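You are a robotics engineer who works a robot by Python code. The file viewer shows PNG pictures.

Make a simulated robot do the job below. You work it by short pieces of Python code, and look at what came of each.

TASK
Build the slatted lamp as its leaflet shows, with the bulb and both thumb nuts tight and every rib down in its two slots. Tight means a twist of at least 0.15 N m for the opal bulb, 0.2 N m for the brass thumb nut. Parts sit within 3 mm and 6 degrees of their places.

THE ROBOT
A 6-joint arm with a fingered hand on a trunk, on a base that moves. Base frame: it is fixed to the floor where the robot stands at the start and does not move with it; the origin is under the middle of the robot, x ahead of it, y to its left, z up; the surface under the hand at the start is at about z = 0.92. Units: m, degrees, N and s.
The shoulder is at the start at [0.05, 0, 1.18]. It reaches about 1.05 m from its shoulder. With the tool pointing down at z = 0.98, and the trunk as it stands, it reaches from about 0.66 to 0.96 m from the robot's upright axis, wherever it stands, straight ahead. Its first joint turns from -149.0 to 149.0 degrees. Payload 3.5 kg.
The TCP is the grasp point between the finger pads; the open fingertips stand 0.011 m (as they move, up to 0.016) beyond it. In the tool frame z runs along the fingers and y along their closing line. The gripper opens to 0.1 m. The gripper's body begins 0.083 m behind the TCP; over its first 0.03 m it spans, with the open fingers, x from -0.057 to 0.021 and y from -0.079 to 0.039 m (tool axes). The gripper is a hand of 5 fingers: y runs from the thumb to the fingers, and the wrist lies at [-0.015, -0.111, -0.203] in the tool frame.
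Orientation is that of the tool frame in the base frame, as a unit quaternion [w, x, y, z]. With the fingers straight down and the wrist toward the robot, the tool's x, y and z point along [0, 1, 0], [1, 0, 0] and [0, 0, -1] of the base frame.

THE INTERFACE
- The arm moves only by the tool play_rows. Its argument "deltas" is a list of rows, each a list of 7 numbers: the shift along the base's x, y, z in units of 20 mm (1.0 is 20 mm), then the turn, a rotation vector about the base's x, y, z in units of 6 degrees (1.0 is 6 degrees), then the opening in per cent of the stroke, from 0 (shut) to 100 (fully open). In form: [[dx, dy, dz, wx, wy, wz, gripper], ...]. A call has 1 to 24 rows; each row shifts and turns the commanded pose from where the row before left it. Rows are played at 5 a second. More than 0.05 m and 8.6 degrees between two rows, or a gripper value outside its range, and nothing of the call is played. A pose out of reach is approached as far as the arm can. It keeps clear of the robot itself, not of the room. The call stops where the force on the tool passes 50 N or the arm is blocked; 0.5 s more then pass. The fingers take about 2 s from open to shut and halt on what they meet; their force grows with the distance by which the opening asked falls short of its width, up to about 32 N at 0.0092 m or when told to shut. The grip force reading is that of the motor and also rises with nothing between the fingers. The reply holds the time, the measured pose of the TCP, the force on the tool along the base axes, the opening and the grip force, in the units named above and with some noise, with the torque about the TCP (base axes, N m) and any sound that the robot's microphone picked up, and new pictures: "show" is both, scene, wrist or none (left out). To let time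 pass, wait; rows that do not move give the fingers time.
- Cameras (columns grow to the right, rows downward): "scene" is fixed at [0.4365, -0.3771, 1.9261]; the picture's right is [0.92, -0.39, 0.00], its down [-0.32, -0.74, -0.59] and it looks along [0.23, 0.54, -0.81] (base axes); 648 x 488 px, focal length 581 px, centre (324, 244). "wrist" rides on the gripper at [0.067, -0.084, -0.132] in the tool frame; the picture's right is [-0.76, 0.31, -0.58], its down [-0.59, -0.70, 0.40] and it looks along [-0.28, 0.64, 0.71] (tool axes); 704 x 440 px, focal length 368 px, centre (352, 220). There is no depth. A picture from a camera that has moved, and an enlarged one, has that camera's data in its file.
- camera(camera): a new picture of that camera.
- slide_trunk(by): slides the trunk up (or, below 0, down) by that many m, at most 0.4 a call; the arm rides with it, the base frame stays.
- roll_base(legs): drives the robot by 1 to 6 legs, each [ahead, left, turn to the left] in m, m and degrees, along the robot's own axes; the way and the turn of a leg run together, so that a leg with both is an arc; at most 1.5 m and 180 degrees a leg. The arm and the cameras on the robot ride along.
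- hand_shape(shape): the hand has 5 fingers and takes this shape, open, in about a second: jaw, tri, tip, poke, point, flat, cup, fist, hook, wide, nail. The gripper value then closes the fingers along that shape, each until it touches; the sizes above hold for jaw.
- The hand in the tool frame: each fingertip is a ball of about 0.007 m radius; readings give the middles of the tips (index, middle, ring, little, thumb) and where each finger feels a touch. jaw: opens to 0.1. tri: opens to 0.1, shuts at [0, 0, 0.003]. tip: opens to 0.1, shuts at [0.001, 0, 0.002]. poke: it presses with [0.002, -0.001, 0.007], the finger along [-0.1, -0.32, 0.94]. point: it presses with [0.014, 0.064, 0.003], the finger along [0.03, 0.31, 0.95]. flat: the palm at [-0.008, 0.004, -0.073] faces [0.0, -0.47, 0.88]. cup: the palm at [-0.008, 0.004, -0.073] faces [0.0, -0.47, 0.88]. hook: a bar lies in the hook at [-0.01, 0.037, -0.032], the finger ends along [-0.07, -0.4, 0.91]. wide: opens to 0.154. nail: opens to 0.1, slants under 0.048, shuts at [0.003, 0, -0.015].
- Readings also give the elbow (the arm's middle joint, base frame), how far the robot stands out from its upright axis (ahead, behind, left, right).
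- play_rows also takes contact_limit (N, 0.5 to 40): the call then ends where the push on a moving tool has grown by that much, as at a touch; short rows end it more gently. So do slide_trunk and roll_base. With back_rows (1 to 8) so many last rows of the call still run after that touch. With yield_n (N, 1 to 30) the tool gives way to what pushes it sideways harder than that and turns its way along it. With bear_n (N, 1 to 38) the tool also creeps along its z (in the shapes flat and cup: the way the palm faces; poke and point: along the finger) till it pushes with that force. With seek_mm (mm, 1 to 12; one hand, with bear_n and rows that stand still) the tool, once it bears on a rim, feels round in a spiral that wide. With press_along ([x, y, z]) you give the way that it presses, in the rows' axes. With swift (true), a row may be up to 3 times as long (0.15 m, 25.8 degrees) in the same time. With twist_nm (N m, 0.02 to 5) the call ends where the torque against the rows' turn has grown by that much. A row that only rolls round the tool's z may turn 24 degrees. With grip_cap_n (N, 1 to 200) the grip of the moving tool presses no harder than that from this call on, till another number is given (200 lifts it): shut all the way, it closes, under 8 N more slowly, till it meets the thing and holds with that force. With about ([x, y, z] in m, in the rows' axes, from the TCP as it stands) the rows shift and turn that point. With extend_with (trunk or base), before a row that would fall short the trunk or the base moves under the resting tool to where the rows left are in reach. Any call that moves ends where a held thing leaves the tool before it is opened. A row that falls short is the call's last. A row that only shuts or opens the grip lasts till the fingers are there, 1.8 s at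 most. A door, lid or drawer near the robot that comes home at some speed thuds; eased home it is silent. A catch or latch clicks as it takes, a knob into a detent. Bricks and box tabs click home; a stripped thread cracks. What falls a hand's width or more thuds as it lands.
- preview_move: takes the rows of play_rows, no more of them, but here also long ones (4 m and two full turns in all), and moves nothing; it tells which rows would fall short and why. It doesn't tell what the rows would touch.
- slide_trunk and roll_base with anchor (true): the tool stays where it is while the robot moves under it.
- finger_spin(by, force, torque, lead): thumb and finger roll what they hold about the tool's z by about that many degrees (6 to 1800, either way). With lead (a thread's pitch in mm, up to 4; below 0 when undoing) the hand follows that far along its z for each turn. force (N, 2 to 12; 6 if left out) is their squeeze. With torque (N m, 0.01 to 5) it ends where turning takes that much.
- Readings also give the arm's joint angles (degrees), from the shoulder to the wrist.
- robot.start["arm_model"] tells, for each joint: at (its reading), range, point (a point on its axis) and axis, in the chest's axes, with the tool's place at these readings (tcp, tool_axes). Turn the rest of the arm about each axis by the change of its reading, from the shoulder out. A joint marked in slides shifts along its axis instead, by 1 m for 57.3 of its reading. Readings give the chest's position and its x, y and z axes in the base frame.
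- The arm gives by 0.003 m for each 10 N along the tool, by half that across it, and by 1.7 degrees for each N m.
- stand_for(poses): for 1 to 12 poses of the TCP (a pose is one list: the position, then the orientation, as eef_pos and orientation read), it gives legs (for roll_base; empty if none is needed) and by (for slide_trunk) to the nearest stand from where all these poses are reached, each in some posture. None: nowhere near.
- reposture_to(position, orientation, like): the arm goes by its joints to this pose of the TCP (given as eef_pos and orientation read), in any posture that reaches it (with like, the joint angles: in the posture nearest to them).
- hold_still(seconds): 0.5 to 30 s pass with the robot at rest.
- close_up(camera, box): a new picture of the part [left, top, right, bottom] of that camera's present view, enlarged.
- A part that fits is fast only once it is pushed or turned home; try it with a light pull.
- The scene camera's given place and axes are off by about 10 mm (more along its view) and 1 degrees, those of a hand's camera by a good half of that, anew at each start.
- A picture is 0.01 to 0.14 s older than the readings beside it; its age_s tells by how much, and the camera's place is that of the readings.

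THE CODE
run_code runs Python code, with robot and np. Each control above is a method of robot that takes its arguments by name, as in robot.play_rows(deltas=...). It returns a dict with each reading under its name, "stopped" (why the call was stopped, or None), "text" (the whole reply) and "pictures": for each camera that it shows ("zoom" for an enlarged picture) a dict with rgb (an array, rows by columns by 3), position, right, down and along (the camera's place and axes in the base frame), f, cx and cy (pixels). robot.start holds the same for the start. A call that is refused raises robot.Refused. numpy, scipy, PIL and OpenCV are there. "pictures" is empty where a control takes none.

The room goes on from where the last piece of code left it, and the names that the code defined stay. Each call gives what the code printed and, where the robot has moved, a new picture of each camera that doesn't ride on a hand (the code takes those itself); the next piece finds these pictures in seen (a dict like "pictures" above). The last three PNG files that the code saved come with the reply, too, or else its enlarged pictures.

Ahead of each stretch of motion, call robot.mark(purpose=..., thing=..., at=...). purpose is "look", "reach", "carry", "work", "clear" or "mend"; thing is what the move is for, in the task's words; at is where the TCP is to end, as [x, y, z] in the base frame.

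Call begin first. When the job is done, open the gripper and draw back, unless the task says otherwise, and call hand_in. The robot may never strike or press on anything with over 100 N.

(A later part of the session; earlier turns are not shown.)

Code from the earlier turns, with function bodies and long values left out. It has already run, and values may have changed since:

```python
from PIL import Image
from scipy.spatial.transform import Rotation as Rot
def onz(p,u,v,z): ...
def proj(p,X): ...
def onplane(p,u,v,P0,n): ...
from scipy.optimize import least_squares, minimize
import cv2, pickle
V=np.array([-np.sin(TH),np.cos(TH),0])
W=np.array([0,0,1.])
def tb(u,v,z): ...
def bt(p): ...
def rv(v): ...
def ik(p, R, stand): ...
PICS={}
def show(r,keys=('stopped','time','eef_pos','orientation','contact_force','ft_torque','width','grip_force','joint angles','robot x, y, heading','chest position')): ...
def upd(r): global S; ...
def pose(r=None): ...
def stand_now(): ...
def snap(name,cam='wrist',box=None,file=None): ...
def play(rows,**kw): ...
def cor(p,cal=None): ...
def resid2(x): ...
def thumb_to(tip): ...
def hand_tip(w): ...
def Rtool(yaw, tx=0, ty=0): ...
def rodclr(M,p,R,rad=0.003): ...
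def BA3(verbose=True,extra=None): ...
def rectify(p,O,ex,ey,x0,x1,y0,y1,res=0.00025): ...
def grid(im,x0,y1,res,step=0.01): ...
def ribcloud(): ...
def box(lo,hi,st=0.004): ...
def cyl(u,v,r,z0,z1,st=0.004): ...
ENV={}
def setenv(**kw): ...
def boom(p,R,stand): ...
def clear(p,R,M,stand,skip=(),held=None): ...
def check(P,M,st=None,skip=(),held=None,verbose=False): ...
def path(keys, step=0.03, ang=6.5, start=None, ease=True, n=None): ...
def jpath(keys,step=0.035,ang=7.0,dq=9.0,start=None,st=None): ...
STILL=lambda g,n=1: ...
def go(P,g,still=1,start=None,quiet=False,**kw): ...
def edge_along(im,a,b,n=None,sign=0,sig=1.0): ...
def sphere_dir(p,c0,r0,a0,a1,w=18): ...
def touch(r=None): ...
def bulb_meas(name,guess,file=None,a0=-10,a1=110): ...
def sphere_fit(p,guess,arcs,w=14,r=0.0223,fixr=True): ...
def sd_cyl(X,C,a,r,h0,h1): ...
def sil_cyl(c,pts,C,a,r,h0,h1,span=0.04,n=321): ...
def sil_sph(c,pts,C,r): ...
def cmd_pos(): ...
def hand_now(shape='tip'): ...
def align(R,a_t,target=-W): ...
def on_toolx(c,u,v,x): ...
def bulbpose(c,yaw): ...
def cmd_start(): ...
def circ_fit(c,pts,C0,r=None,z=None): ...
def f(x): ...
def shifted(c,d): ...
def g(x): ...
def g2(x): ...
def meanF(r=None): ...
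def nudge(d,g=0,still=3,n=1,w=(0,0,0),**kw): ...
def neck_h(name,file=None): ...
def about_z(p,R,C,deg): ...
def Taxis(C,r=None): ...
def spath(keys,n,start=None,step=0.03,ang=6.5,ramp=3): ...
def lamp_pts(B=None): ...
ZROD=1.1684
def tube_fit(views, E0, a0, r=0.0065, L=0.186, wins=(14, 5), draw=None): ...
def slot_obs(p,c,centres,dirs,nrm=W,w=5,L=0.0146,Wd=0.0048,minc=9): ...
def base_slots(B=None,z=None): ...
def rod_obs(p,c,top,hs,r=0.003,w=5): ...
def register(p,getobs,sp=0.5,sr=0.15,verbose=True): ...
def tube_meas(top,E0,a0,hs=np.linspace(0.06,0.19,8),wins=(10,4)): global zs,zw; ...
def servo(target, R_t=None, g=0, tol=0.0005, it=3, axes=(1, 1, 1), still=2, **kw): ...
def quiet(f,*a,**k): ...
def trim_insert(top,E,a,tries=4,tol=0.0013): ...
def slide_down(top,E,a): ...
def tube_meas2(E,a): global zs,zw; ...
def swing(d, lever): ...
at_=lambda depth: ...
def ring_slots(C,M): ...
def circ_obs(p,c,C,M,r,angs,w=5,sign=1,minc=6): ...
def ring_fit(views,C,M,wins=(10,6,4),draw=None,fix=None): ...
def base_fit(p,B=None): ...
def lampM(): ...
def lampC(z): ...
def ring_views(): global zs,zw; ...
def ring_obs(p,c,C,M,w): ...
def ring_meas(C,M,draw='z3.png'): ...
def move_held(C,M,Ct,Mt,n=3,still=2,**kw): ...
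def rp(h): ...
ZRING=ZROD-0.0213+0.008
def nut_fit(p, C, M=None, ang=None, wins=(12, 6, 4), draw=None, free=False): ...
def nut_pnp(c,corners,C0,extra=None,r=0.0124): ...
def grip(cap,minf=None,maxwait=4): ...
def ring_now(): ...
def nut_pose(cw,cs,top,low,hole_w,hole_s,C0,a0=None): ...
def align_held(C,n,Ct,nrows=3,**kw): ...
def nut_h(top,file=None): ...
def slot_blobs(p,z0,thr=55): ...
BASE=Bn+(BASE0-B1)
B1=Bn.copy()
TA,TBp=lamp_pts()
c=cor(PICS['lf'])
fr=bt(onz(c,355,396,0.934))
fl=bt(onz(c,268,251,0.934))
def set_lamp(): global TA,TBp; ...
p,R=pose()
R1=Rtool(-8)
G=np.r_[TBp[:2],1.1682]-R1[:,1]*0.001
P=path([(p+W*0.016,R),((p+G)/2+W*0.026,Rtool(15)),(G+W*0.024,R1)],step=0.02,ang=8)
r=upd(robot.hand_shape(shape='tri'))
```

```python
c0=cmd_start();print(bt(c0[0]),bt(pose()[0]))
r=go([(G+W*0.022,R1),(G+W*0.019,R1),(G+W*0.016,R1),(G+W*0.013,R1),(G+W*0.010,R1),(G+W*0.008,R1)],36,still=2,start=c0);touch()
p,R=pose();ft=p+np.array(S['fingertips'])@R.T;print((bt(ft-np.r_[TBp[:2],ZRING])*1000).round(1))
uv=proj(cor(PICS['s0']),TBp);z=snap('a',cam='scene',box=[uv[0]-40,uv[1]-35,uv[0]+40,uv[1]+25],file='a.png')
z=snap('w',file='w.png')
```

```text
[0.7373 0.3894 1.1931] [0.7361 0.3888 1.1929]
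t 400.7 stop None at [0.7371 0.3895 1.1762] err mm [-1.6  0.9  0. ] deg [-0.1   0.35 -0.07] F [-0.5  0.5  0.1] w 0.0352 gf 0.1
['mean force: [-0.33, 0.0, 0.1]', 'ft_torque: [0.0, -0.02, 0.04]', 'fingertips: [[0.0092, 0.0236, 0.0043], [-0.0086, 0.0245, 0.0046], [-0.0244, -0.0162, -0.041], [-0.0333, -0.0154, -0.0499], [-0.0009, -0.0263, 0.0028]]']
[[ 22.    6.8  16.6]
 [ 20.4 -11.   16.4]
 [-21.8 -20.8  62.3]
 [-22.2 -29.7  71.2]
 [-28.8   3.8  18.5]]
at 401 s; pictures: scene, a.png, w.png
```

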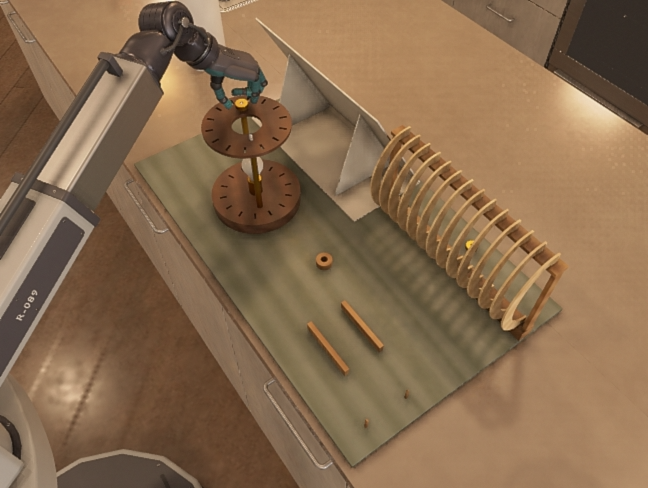

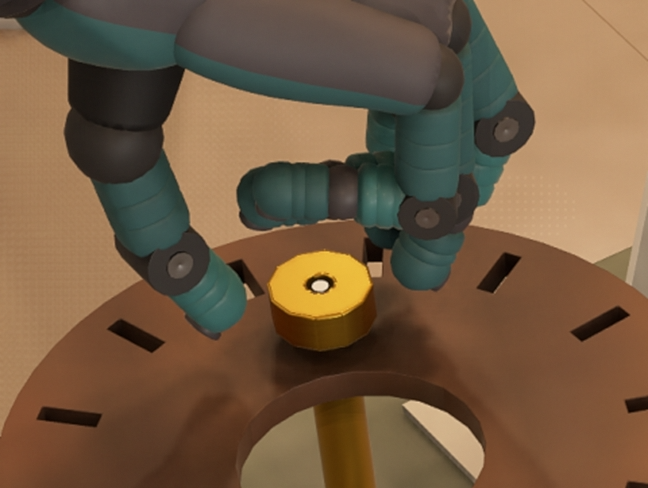

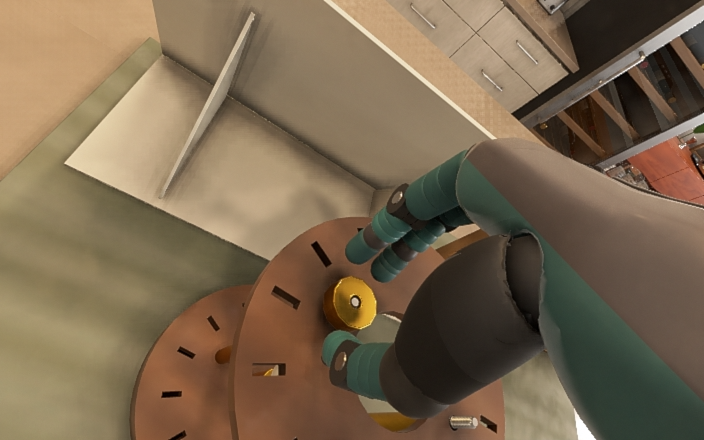

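```python
r=nudge([2.4,-0.7,-7.6],g=36,still=1,n=3)
r=grip(200,minf=26);
p,R=pose();ft=p+np.array(S['fingertips'])@R.T;print((bt(ft-np.r_[TBp[:2],ZRING])*1000).round(1))
r=play(STILL(0,3));print(meanF(),bt(np.array(r['ft_torque'])),r['grip_force']);touch()
z=snap('a',cam='scene',box=[uv[0]-40,uv[1]-35,uv[0]+40,uv[1]+25],file='a.png')
```

```text
t 401.6 None moved [ 4.  -1.5 -8.3] at [0.741  0.3881 1.1679] F [-0.3  0.3 -0.5] T [-0.01 -0.02  0.03] w 0.0351 gf 0.0
['mean force: [0.11, 0.29, -0.17]', 'ft_torque: [-0.01, -0.01, -0.07]', 'fingertips: [[0.009, 0.0104, 0.0033], [-0.0082, 0.0133, 0.004], [-0.0242, -0.0186, -0.0456], [-0.0311, -0.0166, -0.0549], [0.0025, -0.0181, 0.0018]]', 'touch: [[0.0075, 0.0078, 0.0031], [-0.007, 0.0082, 0.004], -, -, [0.0011, -0.0149, 0.0011]]']
t 403.3 gf 32.0 w 0.011 F [ 0.2  0.3 -0.2]
[[ 13.    7.4   8.9]
 [ 13.5 -10.1   8.2]
 [-20.1 -21.3  58.1]
 [-19.  -28.4  67.4]
 [-16.1   4.9  10.6]]
[0.5811 4.2021 0.08  ] [-0.0407 -0.0935  0.01  ] 31.9
['mean force: [-0.32, 4.23, 0.08]', 'ft_torque: [-0.02, -0.1, 0.01]', 'fingertips: [[0.0086, 0.0062, 0.0016], [-0.0085, 0.0145, 0.0039], [-0.0231, -0.02, -0.0544], [-0.0316, -0.0172, -0.0632], [0.0011, -0.0153, 0.0012]]', 'touch: [[0.005, 0.0055, 0.0019], [-0.008, 0.0117, 0.0042], -, -, [-0.0005, -0.0118, 0.001]]']
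at 405 s; pictures: scene, a.png
```

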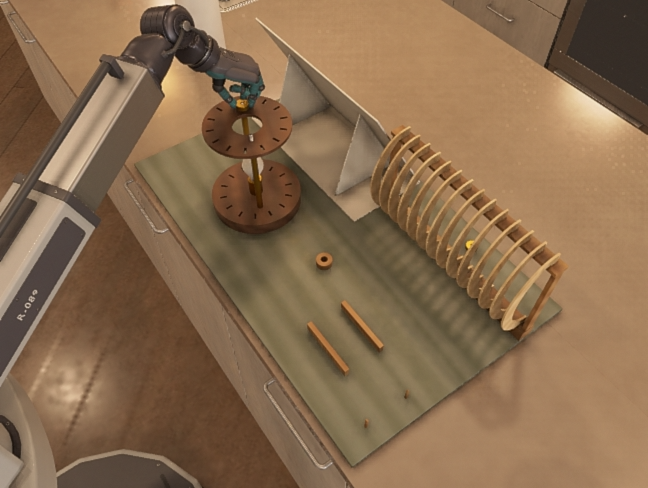

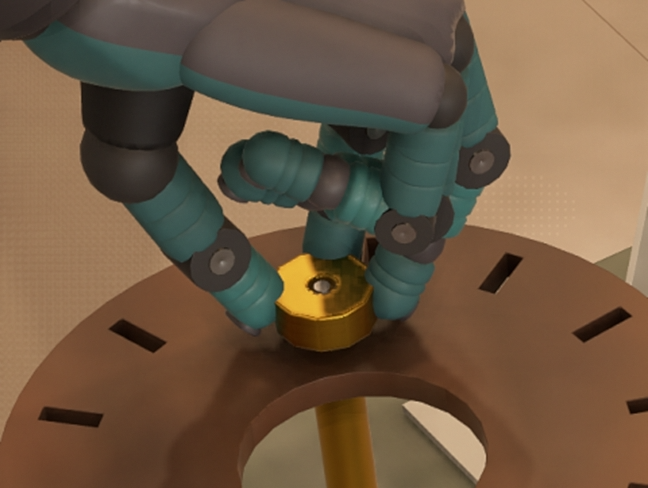

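```python
def tipsnow(C=None):
    p,R=pose();ft=p+np.array(S['fingertips'])@R.T;C=np.r_[TBp[:2],ZRING] if C is None else C;print('tips',(bt(ft-C)*1000).round(1)[[0,1,4]].tolist())
def st(): print('t',S['time'],S['stopped'],'at',bt(pose()[0]),'F',meanF().round(1),'T',bt(np.array(S['ft_torque'])).round(2),'w',S['width'],'gf',S['grip_force'],[l for l in S['text'].split('\n') if l.startswith(('touch','sound'))])
r=play(STILL(18,1));st()
r=play(STILL(27,1)+STILL(27,2));st();tipsnow()
def base_now(box=None,upd_=True):
    global BASE,B1
    uv=proj(cor(PICS['s0']),lampC(BASE[2]/1000));z=snap('bz',cam='scene',box=[uv[0]-60,uv[1]-45,uv[0]+60,uv[1]+45])
    Bn,n,m=base_fit(z,B1);Bn,n,m=base_fit(z,Bn);print('base',Bn.round(2),n,round(m,2))
    if upd_ and n>40 and m<0.5: BASE=BASE+Bn-B1;B1=Bn;set_lamp()
    return Bn
base_now();tipsnow()
z=snap('a',cam='scene',box=[uv[0]-40,uv[1]-35,uv[0]+40,uv[1]+25],file='a.png')
```

```text
t 406.9 None at [0.7389 0.3916 1.1686] F [-0.2  3.4 -0.6] T [ 0.01 -0.01  0.01] w 0.0199 gf 7.3 ['touch: [[0.0038, 0.0067, 0.003], [-0.0069, 0.0112, 0.0028], -, -, [-0.0021, -0.0129, 0.0017]]']
t 408.7 None at [0.74   0.3917 1.1685] F [-0.  -0.2  0.1] T [ 0.04  0.01 -0.01] w 0.0266 gf 0.1 []
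tips [[21.4, 8.9, 8.9], [18.7, -8.8, 8.4], [-21.6, 6.3, 10.2]]
base [723.79 343.06 961.32  73.01 -19.5 ] 129 0.25
tips [[21.8, 10.4, 8.9], [19.1, -7.3, 8.4], [-21.1, 7.8, 10.2]]
at 409 s; pictures: scene, a.png
```

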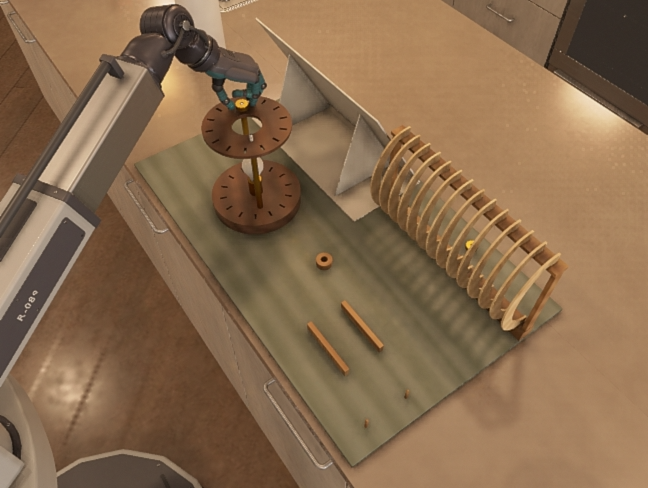

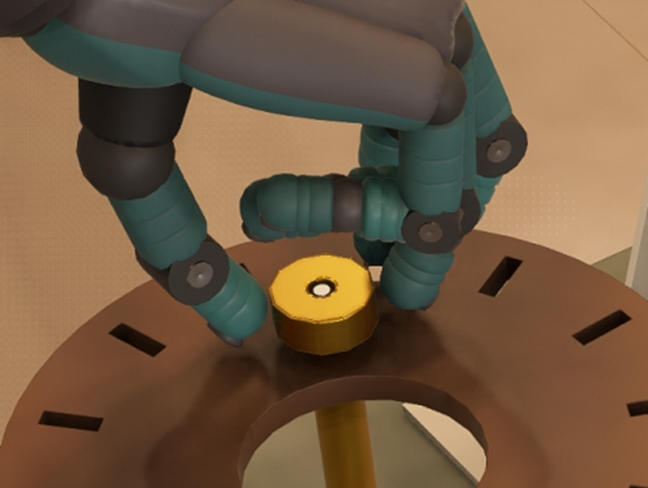

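```python
c0=cmd_pos();p,R=pose();print('cmd',bt(c0),'meas',bt(p),'nut',bt(TBp))
tgt=np.r_[TBp[:2],1.1682]+R[:,1]*0.0000
d=bt(tgt-(c0+p)/2)*1000;print(d)
r=nudge(d,g=27,still=2,n=2);tipsnow()
r=play(STILL(15,1)+STILL(15,2));st();tipsnow()
```

```text
cmd [0.741  0.3876 1.169 ] meas [0.74   0.3917 1.1685] nut [0.7392 0.387  1.1684]
[-1.3067 -2.6445 -0.573 ]
t 409.6 None moved [-0.1 -5.9  0.9] at [0.7399 0.3857 1.1694] F [-0.3  0.4  0.3] T [-0.01  0.01  0.  ] w 0.0265 gf 0.1
tips [[21.8, 4.5, 9.8], [19.1, -13.2, 9.3], [-21.1, 1.9, 11.1]]
t 411.1 None at [0.7382 0.3854 1.1671] F [-1.8  0.8 -0. ] T [-0.   -0.01 -0.04] w 0.0178 gf 18.1 ['touch: [[0.0068, 0.0086, 0.003], [-0.0076, 0.0097, 0.0024], -, -, [0.0, -0.0127, 0.0019]]']
tips [[13.4, 5.5, 9.5], [11.5, -13.3, 10.1], [-17.7, 1.9, 10.1]]
at 411 s; pictures: scene
```

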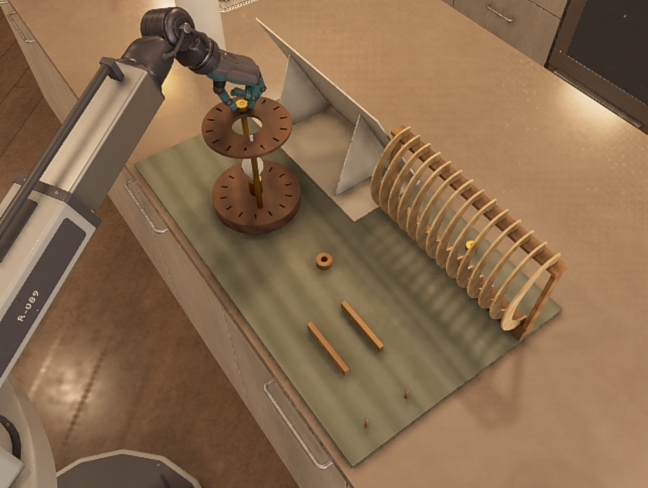

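```python
robot.mark(purpose='work',thing='brass thumb nut',at=list(map(float,pose()[0])))
def yaw_now(): return np.degrees(np.arctan2(*bt(pose()[1][:,1])[[1,0]]))
def nut_centre():
    import re,ast
    l=[l for l in S['text'].split('\n') if l.startswith('touch')][0][7:].replace('-,','None,').replace('-]','None]');T=[t for t in ast.literal_eval(l) if t]
    T=np.array(T);s=least_squares(lambda x:np.linalg.norm(T[:,:2]-x,axis=1)-0.012,[0,0]);p,R=pose();return p+R@np.r_[s.x,0.003],s.x*1000
C,x=nut_centre();print(x)
def twist(deg,g,n,lim,still=2):
    rows=[[0,0,0,0,0,deg/n/6,g]]*n+STILL(g,still);r=play(rows,twist_nm=lim);st()
    try: C,x=nut_centre()
    except Exception: C,x=TBp,None
    print('yaw',round(yaw_now(),1),'Taxis',round(Taxis(C),3),'centre',x);return r
r=twist(-12,15,6,0.22)
base_now()
z=snap('a',cam='scene',box=[uv[0]-40,uv[1]-35,uv[0]+40,uv[1]+25],file='a.png')
```

```text
[-1.0973 -0.5569]
t 413.2 None at [0.7397 0.3872 1.1681] F [-0.9  2.4  0.7] T [-0.02 -0.02  0.06] w 0.019 gf 16.1 ['touch: [[0.0062, 0.0087, 0.0029], [-0.0079, 0.0094, 0.0026], -, -, [-0.0023, -0.0124, 0.0028]]']
yaw -19.6 Taxis 0.063 centre [-1.3214 -0.5549]
base [723.83 343.03 961.32  73.01 -19.52] 129 0.25
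at 413 s; pictures: scene, a.png
```

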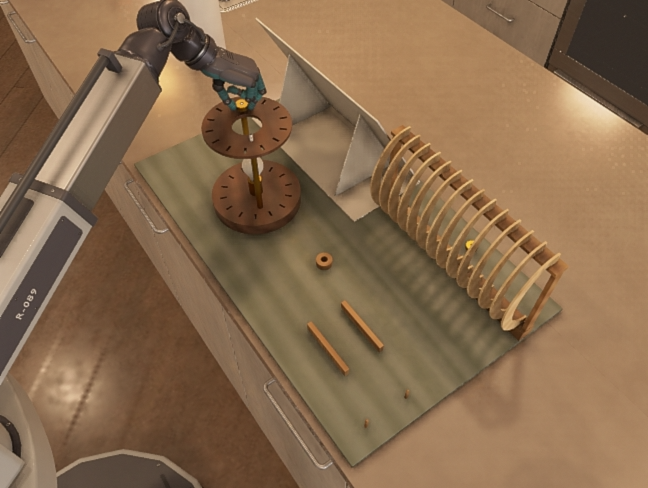

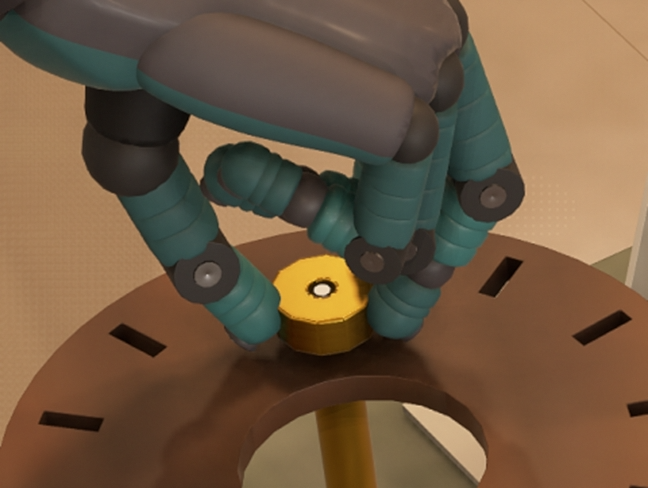

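```python
def nut_ang(top,h=0.0134,file=None,p=None):
    T=np.r_[top[:2],ZRING+h];uv=proj(cor(PICS['s0']),T)
    z=p or snap('na',cam='scene',box=[uv[0]-24,uv[1]-18,uv[0]+24,uv[1]+18]);c=cor(z);im=np.asarray(z['rgb']).astype(np.float32);y=im[...,0]+im[...,1]-1.0*im[...,2]
    y=cv2.GaussianBlur(y,(0,0),1.2);A=np.radians(np.arange(0,360,2.0));rs=np.arange(0.008,0.017,0.00005)
    out=[]
    for a in A:
        q=proj(c,T+np.outer(rs,[np.cos(a),np.sin(a),0])).astype(np.float32)-0.5;v=cv2.remap(y,q[:,:1].copy(),q[:,1:].copy(),cv2.INTER_LINEAR).ravel()
        g=-np.gradient(v);i=int(np.argmax(g))
        if v[:10].mean()>300 and g[i]>3: out.append((a,rs[i]))
    o=np.array(out);X=np.c_[o[:,1]*np.cos(o[:,0]),o[:,1]*np.sin(o[:,0])]*1000;best=None
    for t0 in range(0,30,5):
        def f(x):
            D=X-x[:2];ph=(np.degrees(np.arctan2(D[:,1],D[:,0]))-x[2])%30-15;return np.linalg.norm(D,axis=1)*np.cos(np.radians(ph))-x[3]
        s=least_squares(f,[0,0,t0,12],loss='cauchy',f_scale=0.1)
        if best is None or s.cost<best.cost: best=s
    x=best.x
    if file:
        im2=np.asarray(z['rgb']).copy();a=np.radians(x[2]+30*np.arange(12));r=x[3]/np.cos(np.radians(15))
        for u_,v_ in proj(c,T+np.c_[x[0]+r*np.cos(a),x[1]+r*np.sin(a),0*a]/1000): cv2.circle(im2,(int(u_),int(v_)),2,(0,0,255),-1)
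        Image.fromarray(im2).save(file)
    print('nut angle',round(x[2]%30,1),'off',x[:2].round(2),'apo',round(x[3],2),'inl',int((abs(best.fun)<0.12).sum()),'of',len(X));return x[2]%30
nut_ang(TBp,p=PICS['nh']);
nut_ang(TBp,file='a.png');
```

```text
nut angle 12.2 off [0.11 1.12] apo 11.93 inl 51 of 112
nut angle 4.4 off [0.15 0.05] apo 12.44 inl 63 of 166
at 413 s; pictures: a.png
```

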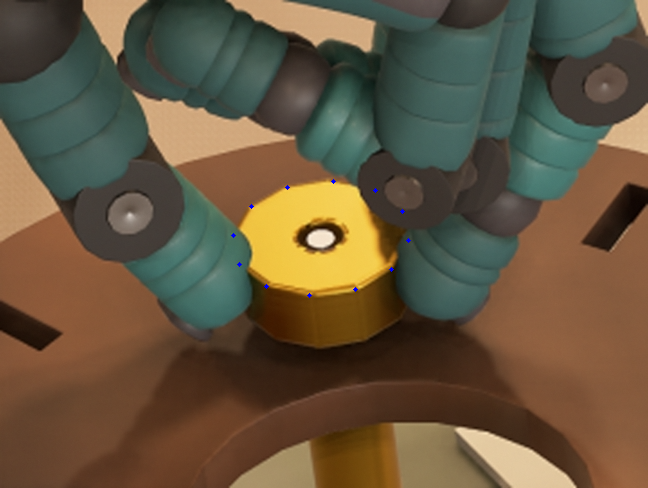

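```python
print([ (y,ik(pose()[0],Rtool(y),stand_now())[0].round(0).tolist()) for y in (-50,-70,-90,60,90,120,140)])
def twist(deg,g,n,lim,still=2,d=(0,0,0)):
    rows=[list(map(float,np.r_[tb(*d)/20/n,0,0,deg/n/6,g]))]*n+STILL(g,still);r=play(rows,twist_nm=lim);st()
    try: C,x=nut_centre()
    except Exception: C,x=TBp,None
    print('yaw',round(yaw_now(),1),'Taxis',round(Taxis(C),3),'centre',x);return r
r=twist(-32,15,8,0.17,d=(0,0.8,0))
nut_ang(TBp,file='a.png');base_now();
```

```text
[(-50, [-35.0, 105.0, 0.0, 15.0, -37.0, -99.0, 77.0]), (-70, [-35.0, 104.0, 0.0, 17.0, -38.0, -110.0, 93.0]), (-90, [-34.0, 103.0, 0.0, 20.0, -36.0, -121.0, 110.0]), (60, [-20.0, 106.0, 0.0, 13.0, 23.0, -77.0, -39.0]), (90, [-18.0, 105.0, 0.0, 16.0, 35.0, -91.0, -67.0]), (120, [-18.0, 104.0, 0.0, 19.0, 38.0, -108.0, -91.0]), (140, [-19.0, 103.0, 0.0, 21.0, 36.0, -118.0, -107.0])]
t 415.7 None at [0.741  0.3865 1.1671] F [1.8 1.4 0.3] T [-0.02 -0.02  0.04] w 0.0168 gf 11.5 ['touch: [[0.0058, 0.0078, 0.0027], [-0.0066, 0.0098, 0.0025], -, -, [-0.0001, -0.0122, 0.0028]]']
yaw -51.9 Taxis 0.042 centre [-2.2937 -0.9162]
nut angle 10.9 off [-0.84 -1.38] apo 11.04 inl 30 of 102
base [723.82 343.   961.32  73.01 -19.53] 129 0.25
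at 416 s; pictures: scene, a.png
```

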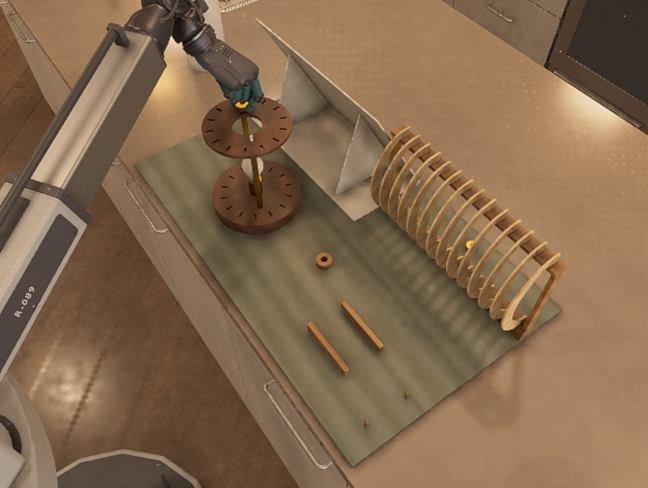

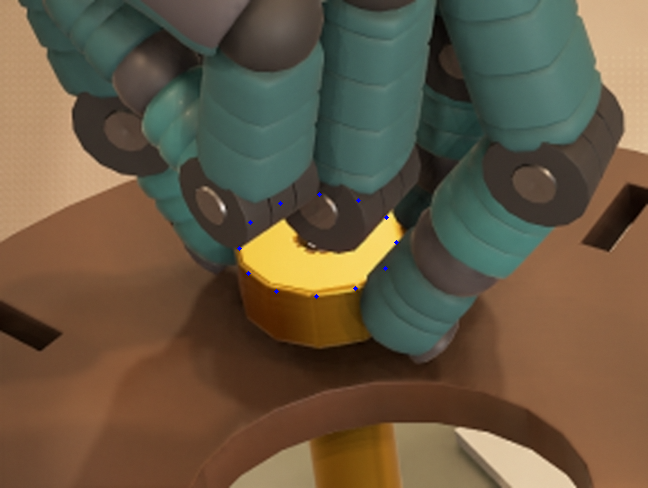

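```python
Cc=lampC(0.930);a0=BASE[4]-90;dirp=tb(np.cos(np.radians(a0)),np.sin(np.radians(a0)),0);PV=Cc+dirp*0.098
p,R=pose();ax=np.cross(W,dirp)
def wpose(tilt,th,yaw,up=0):
    M=rv([0,0,th])@rv(ax*tilt);return (PV+M@(p-PV)+W*up, rv(rv([0,0,th])@ax*tilt)@rv([0,0,yaw])@R)
TH=34
P=[wpose(0.5,0,-3,0.0005),wpose(1.0,0,-6,0.001),wpose(1.4,1,-8,0.0012)]+[wpose(1.4,t,-8,0.0015) for t in np.linspace(1,TH-1,14)[1:]]+[wpose(1.0,TH,-8,0.001),wpose(0.5,TH,-8,0.0005),wpose(0,TH,-8,0.0)]
Q,Cl=check(P,hand_now('tri'),skip=('nutB','rodB','ring','slB','rodA','slA'))
print(bt(P[2][0]-p),bt(P[-1][0]),bt(PV+rv([0,0,TH])@(Cc-PV)))
robot.mark(purpose='mend',thing='lamp base',at=list(map(float,P[-1][0])))
r=play(STILL(11.9,1));st()
r=go(P[:8],11.9,still=0,contact_limit=14);st()
z=snap('a',cam='scene',box=[160,70,360,250],file='a.png')
if not r['stopped'] and r['grip_force']>8:
    r=go(P[8:],11.9,still=2,start=P[7],contact_limit=14);st()
z=snap('b',cam='scene',box=[160,70,360,250],file='b.png')
```

```text
n 19 qmin [ -39.   104.8   12.7  -38.2 -107.9   81. ] qmax [ -34.2  106.4   15.9  -36.8 -101.1   87.7] dq 2.5 clear (0.0946, 'bulb', 'f12') at 0
[-0.0042 -0.0047  0.0047] [0.6566 0.3913 1.1671] [0.6665 0.3457 0.93  ]
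t 416.4 None at [0.7402 0.3875 1.1674] F [2.4 1.6 0. ] T [ 0.   -0.03  0.04] w 0.0165 gf 19.4 ['touch: [[0.0068, 0.008, 0.0034], [-0.0082, 0.0115, 0.003], -, -, [0.0002, -0.012, 0.0017]]']
t 418.7 stop None at [0.7083 0.3897 1.1718] err mm [ 0.4  1.1 -0.3] deg [ 0.06 -0.28  0.03] F [4.7 7.4 2.6] w 0.0156 gf 17.8
t 418.7 None at [0.7083 0.3897 1.1718] F [4.7 7.4 2.6] T [ 0.03 -0.03  0.09] w 0.0156 gf 17.8 ['touch: [[0.0061, 0.0093, 0.0029], [-0.008, 0.0099, 0.0017], -, -, [-0.0008, -0.0131, 0.002]]']
t 421.6 stop stopped in row 11: the held thing left the tool; the commanded pose is now the measured one at [0.6556 0.3862 1.1726] err mm [-1.  -5.1  5.5] deg [ 0.92  0.76 -0.11] F [-0.  -0.6 -0.2] w 0.0101 gf 0.0
t 421.6 stopped in row 11: the held thing left the tool; the commanded pose is now the measured one at [0.6556 0.3862 1.1726] F [-0.  -0.6 -0.2] T [-0.01  0.    0.06] w 0.0101 gf 0.0 ['touch: [-, -, -, -, [0.0052, -0.0122, 0.0043]]']
at 422 s; pictures: scene, a.png, b.png
```

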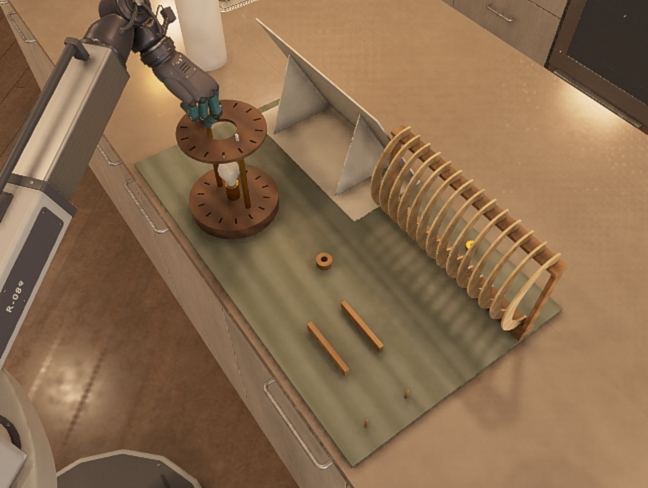

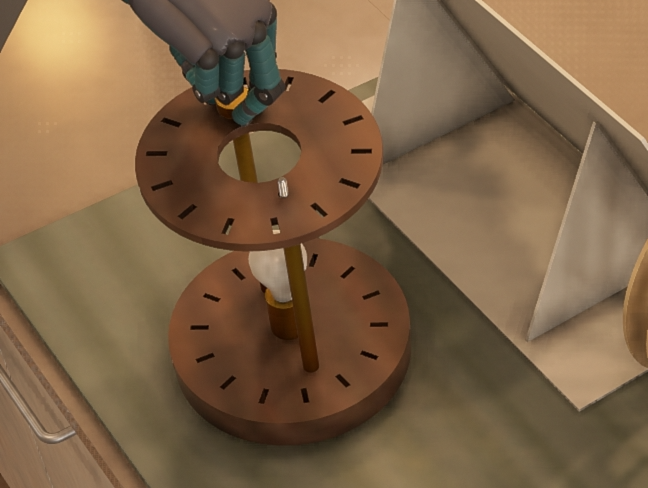

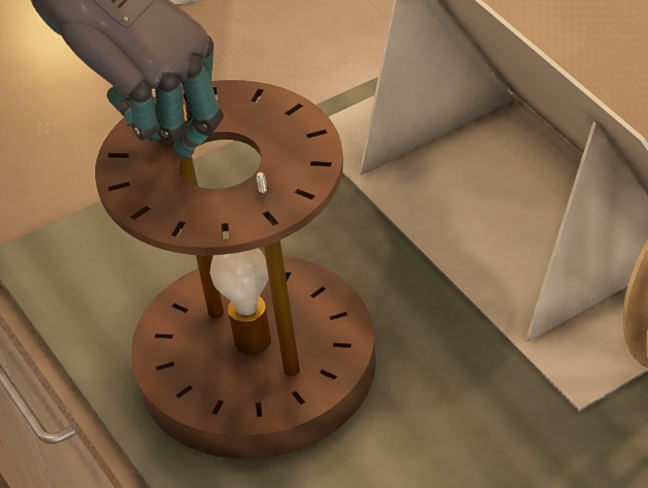

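```python
def base_find(guess_uv,yaw_guess):
    global BASE,B1
    uv=proj(cor(PICS['s0']),tb(*guess_uv,BASE[2]/1000));z=snap('bz',cam='scene',box=[uv[0]-60,uv[1]-45,uv[0]+60,uv[1]+45],file='a.png')
    X=np.array([b[0][:2] for b in slot_blobs(z,BASE[2]/1000,42)]);X=X[abs(np.linalg.norm(X-guess_uv,axis=1)-0.073)<0.02]
    s=least_squares(lambda c:np.linalg.norm(X-c,axis=1)-0.073,guess_uv,loss='cauchy',f_scale=0.001);X=X[abs(s.fun)<0.002]
    a=np.arctan2(*(X-s.x)[:,::-1].T);ph=np.degrees(np.angle(np.exp(14j*a).mean()))/14;k=round((yaw_guess-ph)/(360/14));ph+=k*360/14
    print(len(X),s.x,ph)
    Bn,n,m=base_fit(z,[s.x[0]*1000,s.x[1]*1000,BASE[2],BASE[3],ph]);Bn,n,m=base_fit(z,Bn);print(Bn,n,m)
    BASE=BASE+Bn-B1;B1=Bn;set_lamp();print(BASE,bt(TA),bt(TBp))
base_find(np.array([0.675,0.343]),10)
uv=proj(cor(PICS['s0']),lampC(ZRING));z=snap('rs',cam='scene',box=[uv[0]-54,uv[1]-40,uv[0]+54,uv[1]+41],file='b.png');RC,RM=ring_fit([cor(z)],lampC(ZRING),lampM(),fix=np.array([.02,.02,.02,.02,.02,.02]));print(bt(RC),bt(np.degrees(Rot.from_matrix(RM@lampM().T).as_rotvec())))
tipsnow();print(yaw_now());z=snap('w',file='w.png')
```

```text
11 [0.6766 0.3601] 12.533785567660063
[676.5038 360.0812 961.3197  73.0114  12.5591] 110 0.26060480021840526
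[676.4455 360.2797 961.3197  73.0114  12.5973] [0.6866 0.315  1.1684] [0.6663 0.4056 1.1684]
ring fit n [126] med 0.23
[0.6764 0.36   1.1546] [-0.0682 -0.1298  0.2086]
tips [[3.3, -25.7, 14.6], [-11.6, -34.9, 13.5], [-19.0, -6.1, 14.8]]
-60.00307866967699
at 422 s; pictures: a.png, b.png, w.png
```

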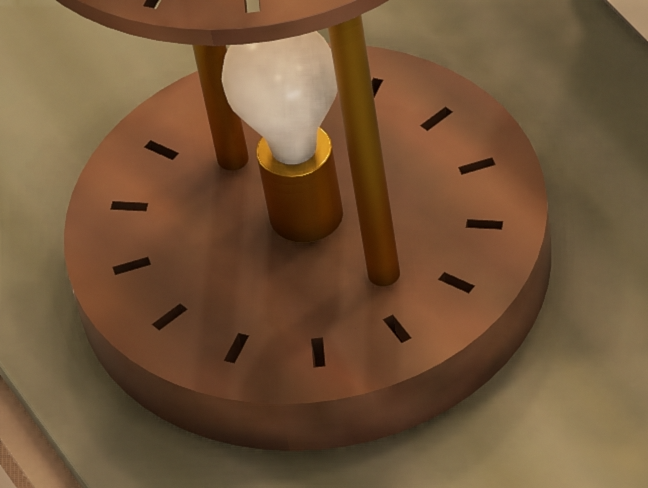

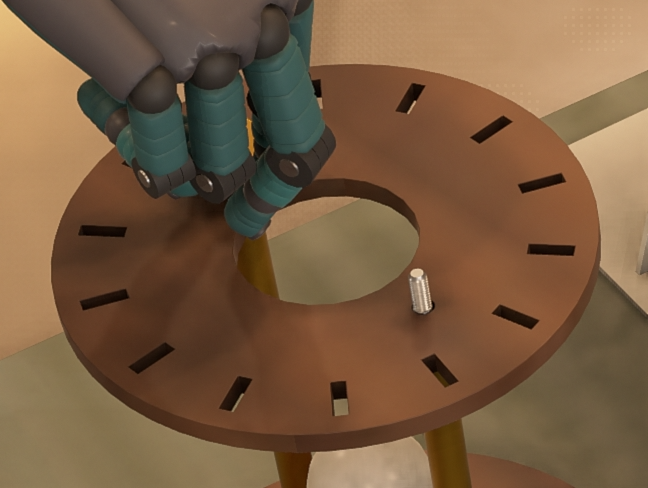

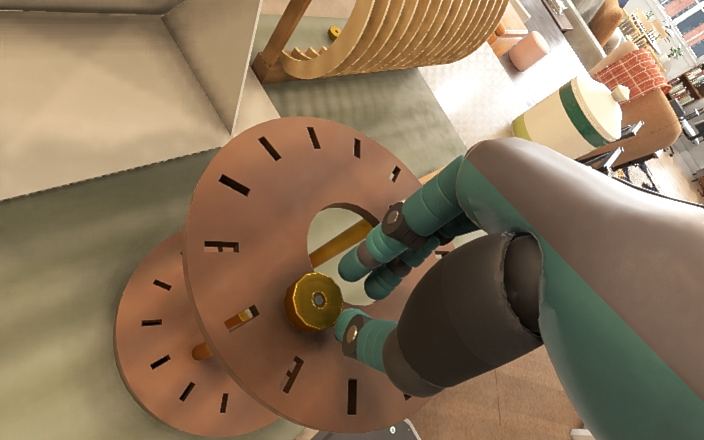

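```python
p,R=pose();R1=Rtool(20);G=np.r_[TBp[:2],1.1680]
P=path([(p+W*0.013-dirp*-0.002,R),((p+G)/2+W*0.021,Rtool(-30)),(G+W*0.022,R1)],step=0.02,ang=8.2)
check(P,hand_now('tri'),verbose=False)
robot.mark(purpose='reach',thing='brass thumb nut',at=list(map(float,G)))
r=go(P,[10,10]+[40]*(len(P)-2),still=0)
r=upd(robot.hand_shape(shape='tip'))
r=go([(G+W*h,R1) for h in (0.021,0.019,0.017,0.014,0.011,0.009)],33,still=2,start=P[-1]);tipsnow();print(bt(cmd_pos()),bt(G));touch()
uv=proj(cor(PICS['s0']),TBp);z=snap('a',cam='scene',box=[uv[0]-40,uv[1]-35,uv[0]+40,uv[1]+25],file='a.png')
z=snap('w',file='w.png')
```

```text
n 12 qmin [ -38.4  107.4    8.2  -37.3 -109.    10.8] qmax [-30.8 109.9  12.8  -6.9 -73.5  86.4] dq 8.7 clear (0.0093, 'nutB', 't2') at 0
t 425.1 stop None at [0.6668 0.4041 1.19  ] err mm [ 0.4 -1.4  0. ] deg [ 0.16  0.01 -0.1 ] F [ 0.2 -0.5  0.7] w 0.0392 gf 0.0
t 429.2 stop None at [0.666  0.4041 1.1783] err mm [-0.3 -1.5  1.3] deg [ 0.16  0.01 -0.1 ] F [1.1 0.8 0. ] w 0.0301 gf 0.1
tips [[21.0, 6.4, 19.1], [-8.2, -14.4, 56.6], [-23.9, -10.0, 21.4]]
[0.6676 0.4043 1.1768] [0.6663 0.4056 1.168 ]
['mean force: [-0.09, 0.35, 0.2]', 'ft_torque: [-0.03, 0.0, 0.03]', 'fingertips: [[0.0002, 0.0227, 0.0041], [-0.0094, -0.0118, -0.0334], [-0.0236, -0.0162, -0.0414], [-0.0331, -0.0161, -0.0477], [0.0, -0.0251, 0.0018]]']
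at 429 s; pictures: scene, a.png, w.png
```

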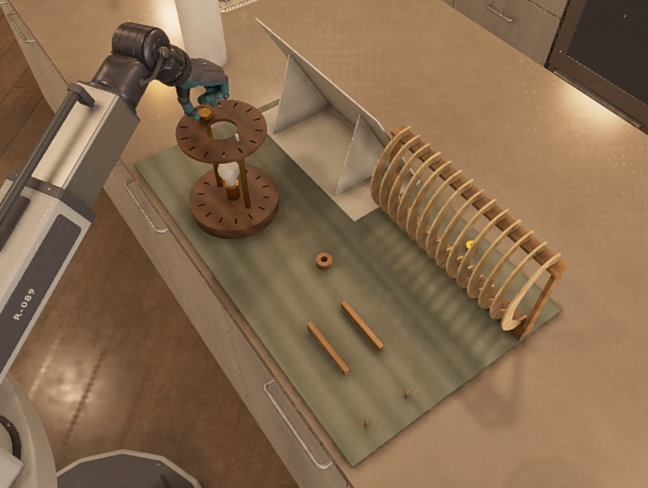

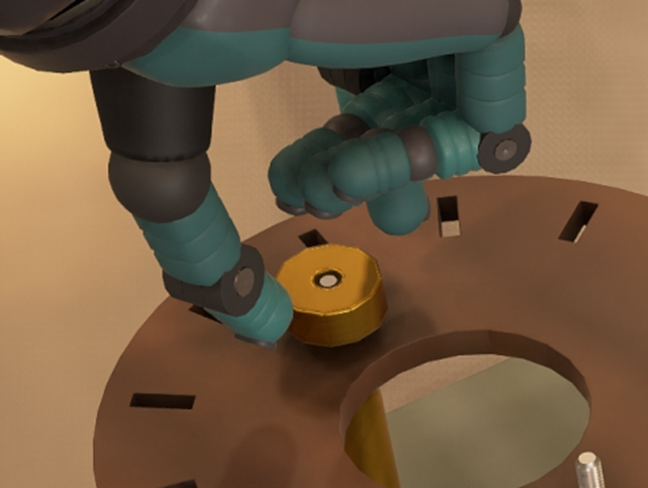

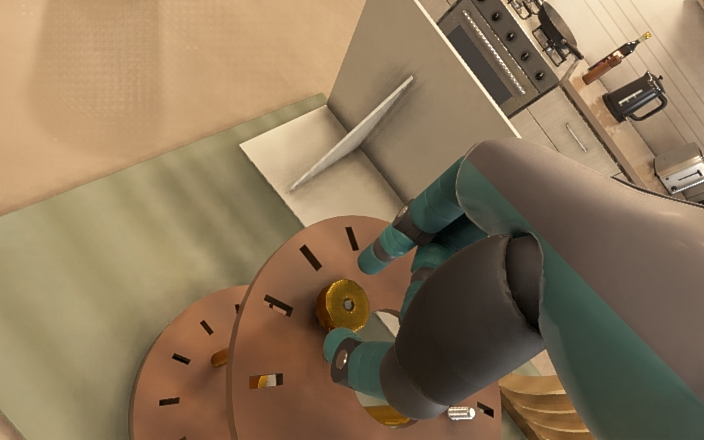

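```python
z=snap('wz',box=[308,279,388,329],file='w.png');c=cor(z);p,R=pose()
print(np.asarray(z['rgb']).shape)
q=proj(c,np.r_[TBp[:2],ZROD]);print(q)
im=np.asarray(z['rgb']).astype(float)
```

```text
(440, 704, 3)
[345.2768 208.7658]
at 429 s; pictures: w.png
```

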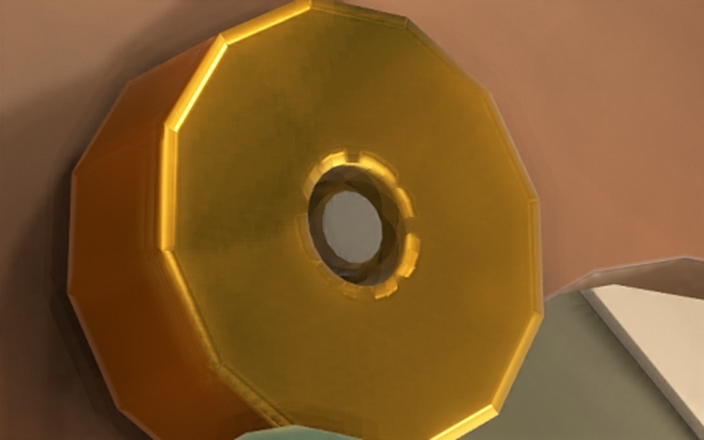

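```python
X=onz(c,353,226,ZROD);print(bt(X),bt(TBp),bt(p),bt(cmd_pos()))
tgt=np.r_[((X+TBp)/2)[:2],1.1678]+R[:,1]*0.001
d=bt(tgt-(p+cmd_pos())/2)*1000
r=nudge(d,g=33,still=2,n=3);tipsnow();print(bt(cmd_pos()))
robot.mark(purpose='work',thing='brass thumb nut',at=list(map(float,tgt)))
h0=nut_h(TBp)
def spin(by,**kw):
    r=upd(robot.finger_spin(by=by,**kw));print([l for l in r['text'].split('\n') if l.startswith(('time','stopped','fingers rolled','strokes','sound','mean force','width'))],bt(pose()[0]));return r
r=spin(360,force=7)
base_now();print(h0,nut_h(TBp,'nh.png'));tipsnow()
```

```text
[0.666  0.4046 1.1684] [0.6663 0.4056 1.1684] [0.666  0.4041 1.1783] [0.6676 0.4043 1.1768]
t 430.3 None moved [  1.    2.2 -11.4] at [0.667  0.4063 1.1669] F [0.2 0.3 0.3] T [ 0.   -0.03 -0.02] w 0.0301 gf 0.2
tips [[22.0, 8.7, 7.7], [-7.2, -12.2, 45.2], [-22.9, -7.8, 10.0]]
[0.6679 0.4056 1.1671]
['time: 437.9', 'mean force: [-1.08, -0.56, 0.32]', 'width: 0.0305', 'fingers rolled: 63.0', 'strokes: 2', 'stopped: it turns too hard, or the strokes slip, at about 0.18 N m'] [0.667  0.4062 1.1669]
base [676.52 360.08 961.32  73.01  12.55] 110 0.26
13.6 13.55
tips [[20.6, 7.7, 8.0], [-8.4, -10.7, 48.8], [-22.4, -7.4, 8.2]]
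at 438 s; pictures: scene, nh.png
```

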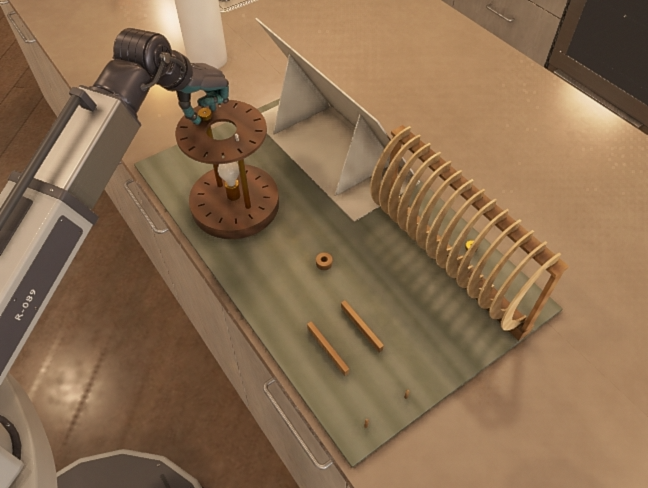

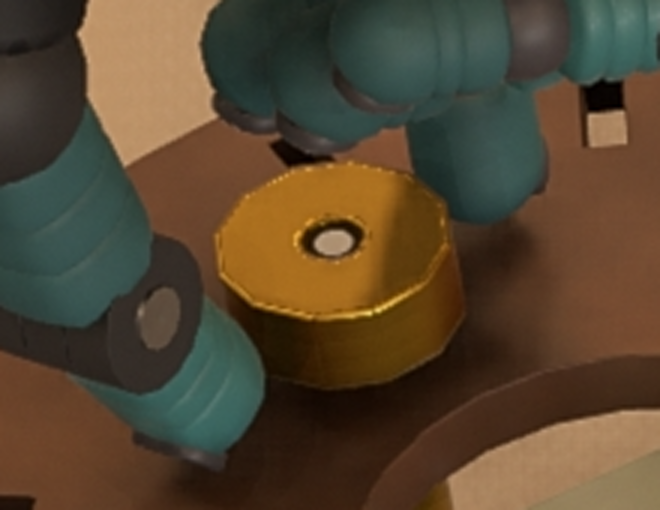

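```python
a0=nut_ang(TBp)
r=play(STILL(17,1)+STILL(17,2));st();C,x=nut_centre();print(x,Taxis(C))
r=twist(-24,17,12,0.22,still=0)
a1=nut_ang(TBp,file='a.png');base_now();
```

```text
Traceback (most recent call last):
  File "code147", line 1, in <module>
    a0=nut_ang(TBp)
  File "code140", line 10, in nut_ang
    o=np.array(out);X=np.c_[o[:,1]*np.cos(o[:,0]),o[:,1]*np.sin(o[:,0])]*1000;best=None
                            ~^^^^^
IndexError: too many indices for array: array is 1-dimensional, but 2 were indexed
at 438 s; pictures: 666_zoom.png
```

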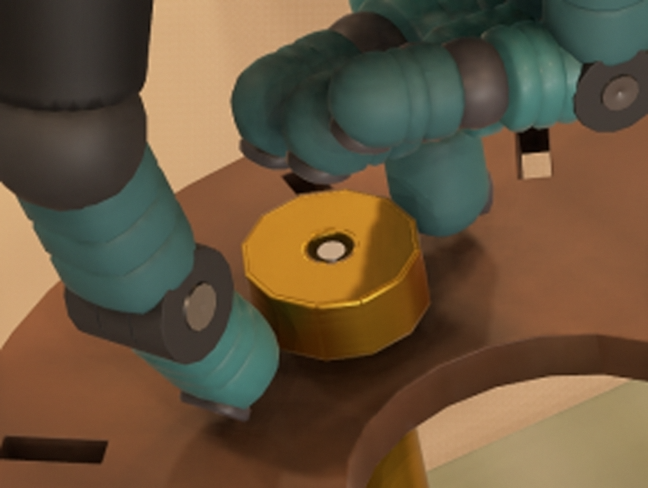

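```python
zb=PICS['na']
r=play(STILL(17,1)+STILL(17,2));st();C,x=nut_centre();print(x,Taxis(C))
r=twist(-24,17,12,0.22,still=0)
uv=proj(cor(PICS['s0']),np.r_[TBp[:2],ZRING+0.0134]);z=snap('na2',cam='scene',box=[uv[0]-24,uv[1]-18,uv[0]+24,uv[1]+18],file='a.png');base_now();
```

```text
t 439.6 None at [0.666  0.408  1.1669] F [-1.3  2.8  0.2] T [0.01 0.02 0.01] w 0.0163 gf 3.0 ['touch: [[-0.0009, 0.01, 0.0026], -, -, -, [0.0002, -0.0145, 0.0028]]']
[-0.3501 -2.25  ] 0.01704360595094593
t 442.5 None at [0.6683 0.4054 1.1668] F [ 0.8 -0.7  0.4] T [ 0.01 -0.01  0.01] w 0.0179 gf 3.4 ['touch: [[-0.0002, 0.0103, 0.0031], -, -, -, [-0.0004, -0.0141, 0.0026]]']
yaw -3.8 Taxis 0.009 centre [-0.3002 -1.9   ]
base [676.94 358.78 961.32  73.01  12.29] 110 0.25
at 442 s; pictures: scene, a.png
```

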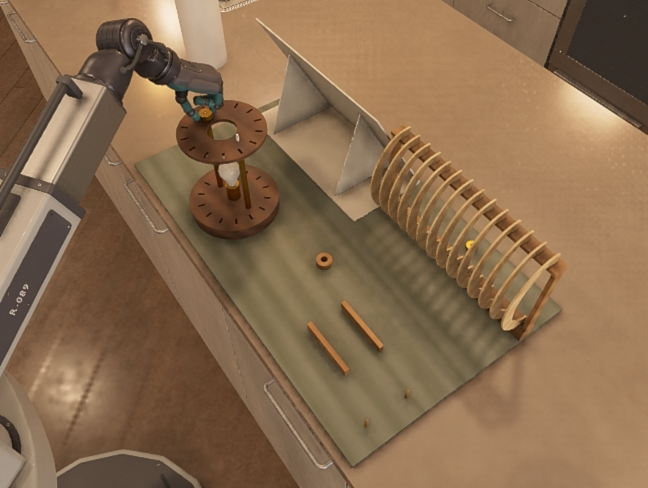

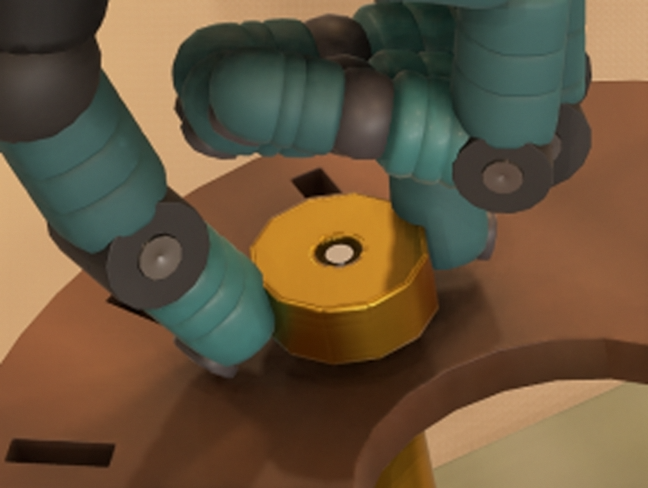

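```python
def nut_ang(top,h=0.0134,file=None,p=None):
    T=np.r_[top[:2],ZRING+h];uv=proj(cor(PICS['s0']),T)
    z=p or snap('na',cam='scene',box=[uv[0]-24,uv[1]-18,uv[0]+24,uv[1]+18]);c=cor(z);im=cv2.GaussianBlur(np.asarray(z['rgb']).astype(np.float32),(0,0),1.0)
    gx=cv2.Sobel(im,cv2.CV_32F,1,0);gy=cv2.Sobel(im,cv2.CV_32F,0,1)
    teal=cv2.dilate(((im[...,1]>im[...,0])|(im[...,2]>0.75*im[...,0])).astype(np.uint8),np.ones((9,9),np.uint8))
    vd=np.arctan2(*(c['position']-T)[[1,0]]);fr=np.linspace(0.08,0.92,8)
    def score(x):
        s=0
        for hh,r,front in((0,0.0124,False),(-0.0098,0.0125,True)):
            a=np.radians(x[2]+30*np.arange(13));q=proj(c,T+np.c_[x[0]/1000+r*np.cos(a),x[1]/1000+r*np.sin(a),hh+x[3]/1000+0*a])-0.5
            for i in range(12):
                if front and np.cos(a[i]+np.radians(15)-vd)<0.2: continue
                t=q[i+1]-q[i];n=np.array([-t[1],t[0]])/np.linalg.norm(t);Q=(q[i]+np.outer(fr,t)).astype(np.float32)
                f=lambda I:cv2.remap(I,Q[:,:1].copy(),Q[:,1:].copy(),cv2.INTER_LINEAR)
                g=np.linalg.norm((f(gx)*n[0]+f(gy)*n[1]).reshape(-1,3),axis=1);s+=(np.sqrt(np.minimum(g,150))*(1-f(teal).ravel())).sum()
        return -s
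    from scipy.optimize import minimize
    G=sorted([(score([dx,dy,t,0]),dx,dy,t) for dx in np.arange(-1.5,1.6,0.5) for dy in np.arange(-1.5,1.6,0.5) for t in range(0,30,6)])[:5]
    best=min((minimize(score,[g[1],g[2],g[3],0],method='Nelder-Mead',options=dict(initial_simplex=np.array([g[1],g[2],g[3],0])+np.r_[[[0,0,0,0]],np.diag([.3,.3,3,.3])],xatol=0.02,fatol=0.1)) for g in G),key=lambda s:s.fun);x=best.x
    if file:
        im2=np.asarray(z['rgb']).copy();a=np.radians(x[2]+30*np.arange(12));r=12.4
        for u_,v_ in proj(c,T+np.c_[x[0]+r*np.cos(a),x[1]+r*np.sin(a),x[3]+0*a]/1000): cv2.circle(im2,(int(u_),int(v_)),2,(0,0,255),-1)
        Image.fromarray(im2).save(file)
    print('nut angle',round(x[2]%30,1),'off',x[[0,1,3]].round(2),'score',round(-best.fun));return x[2]%30
nut_ang(TBp,p=zb,file='a.png');nut_ang(TBp,p=PICS['na2'],file='b.png');
```

```text
nut angle 4.0 off [ -3.47 -15.33  14.04] score 1296
nut angle 4.5 off [-0.26 -0.23  0.22] score 933
at 442 s; pictures: a.png, b.png
```

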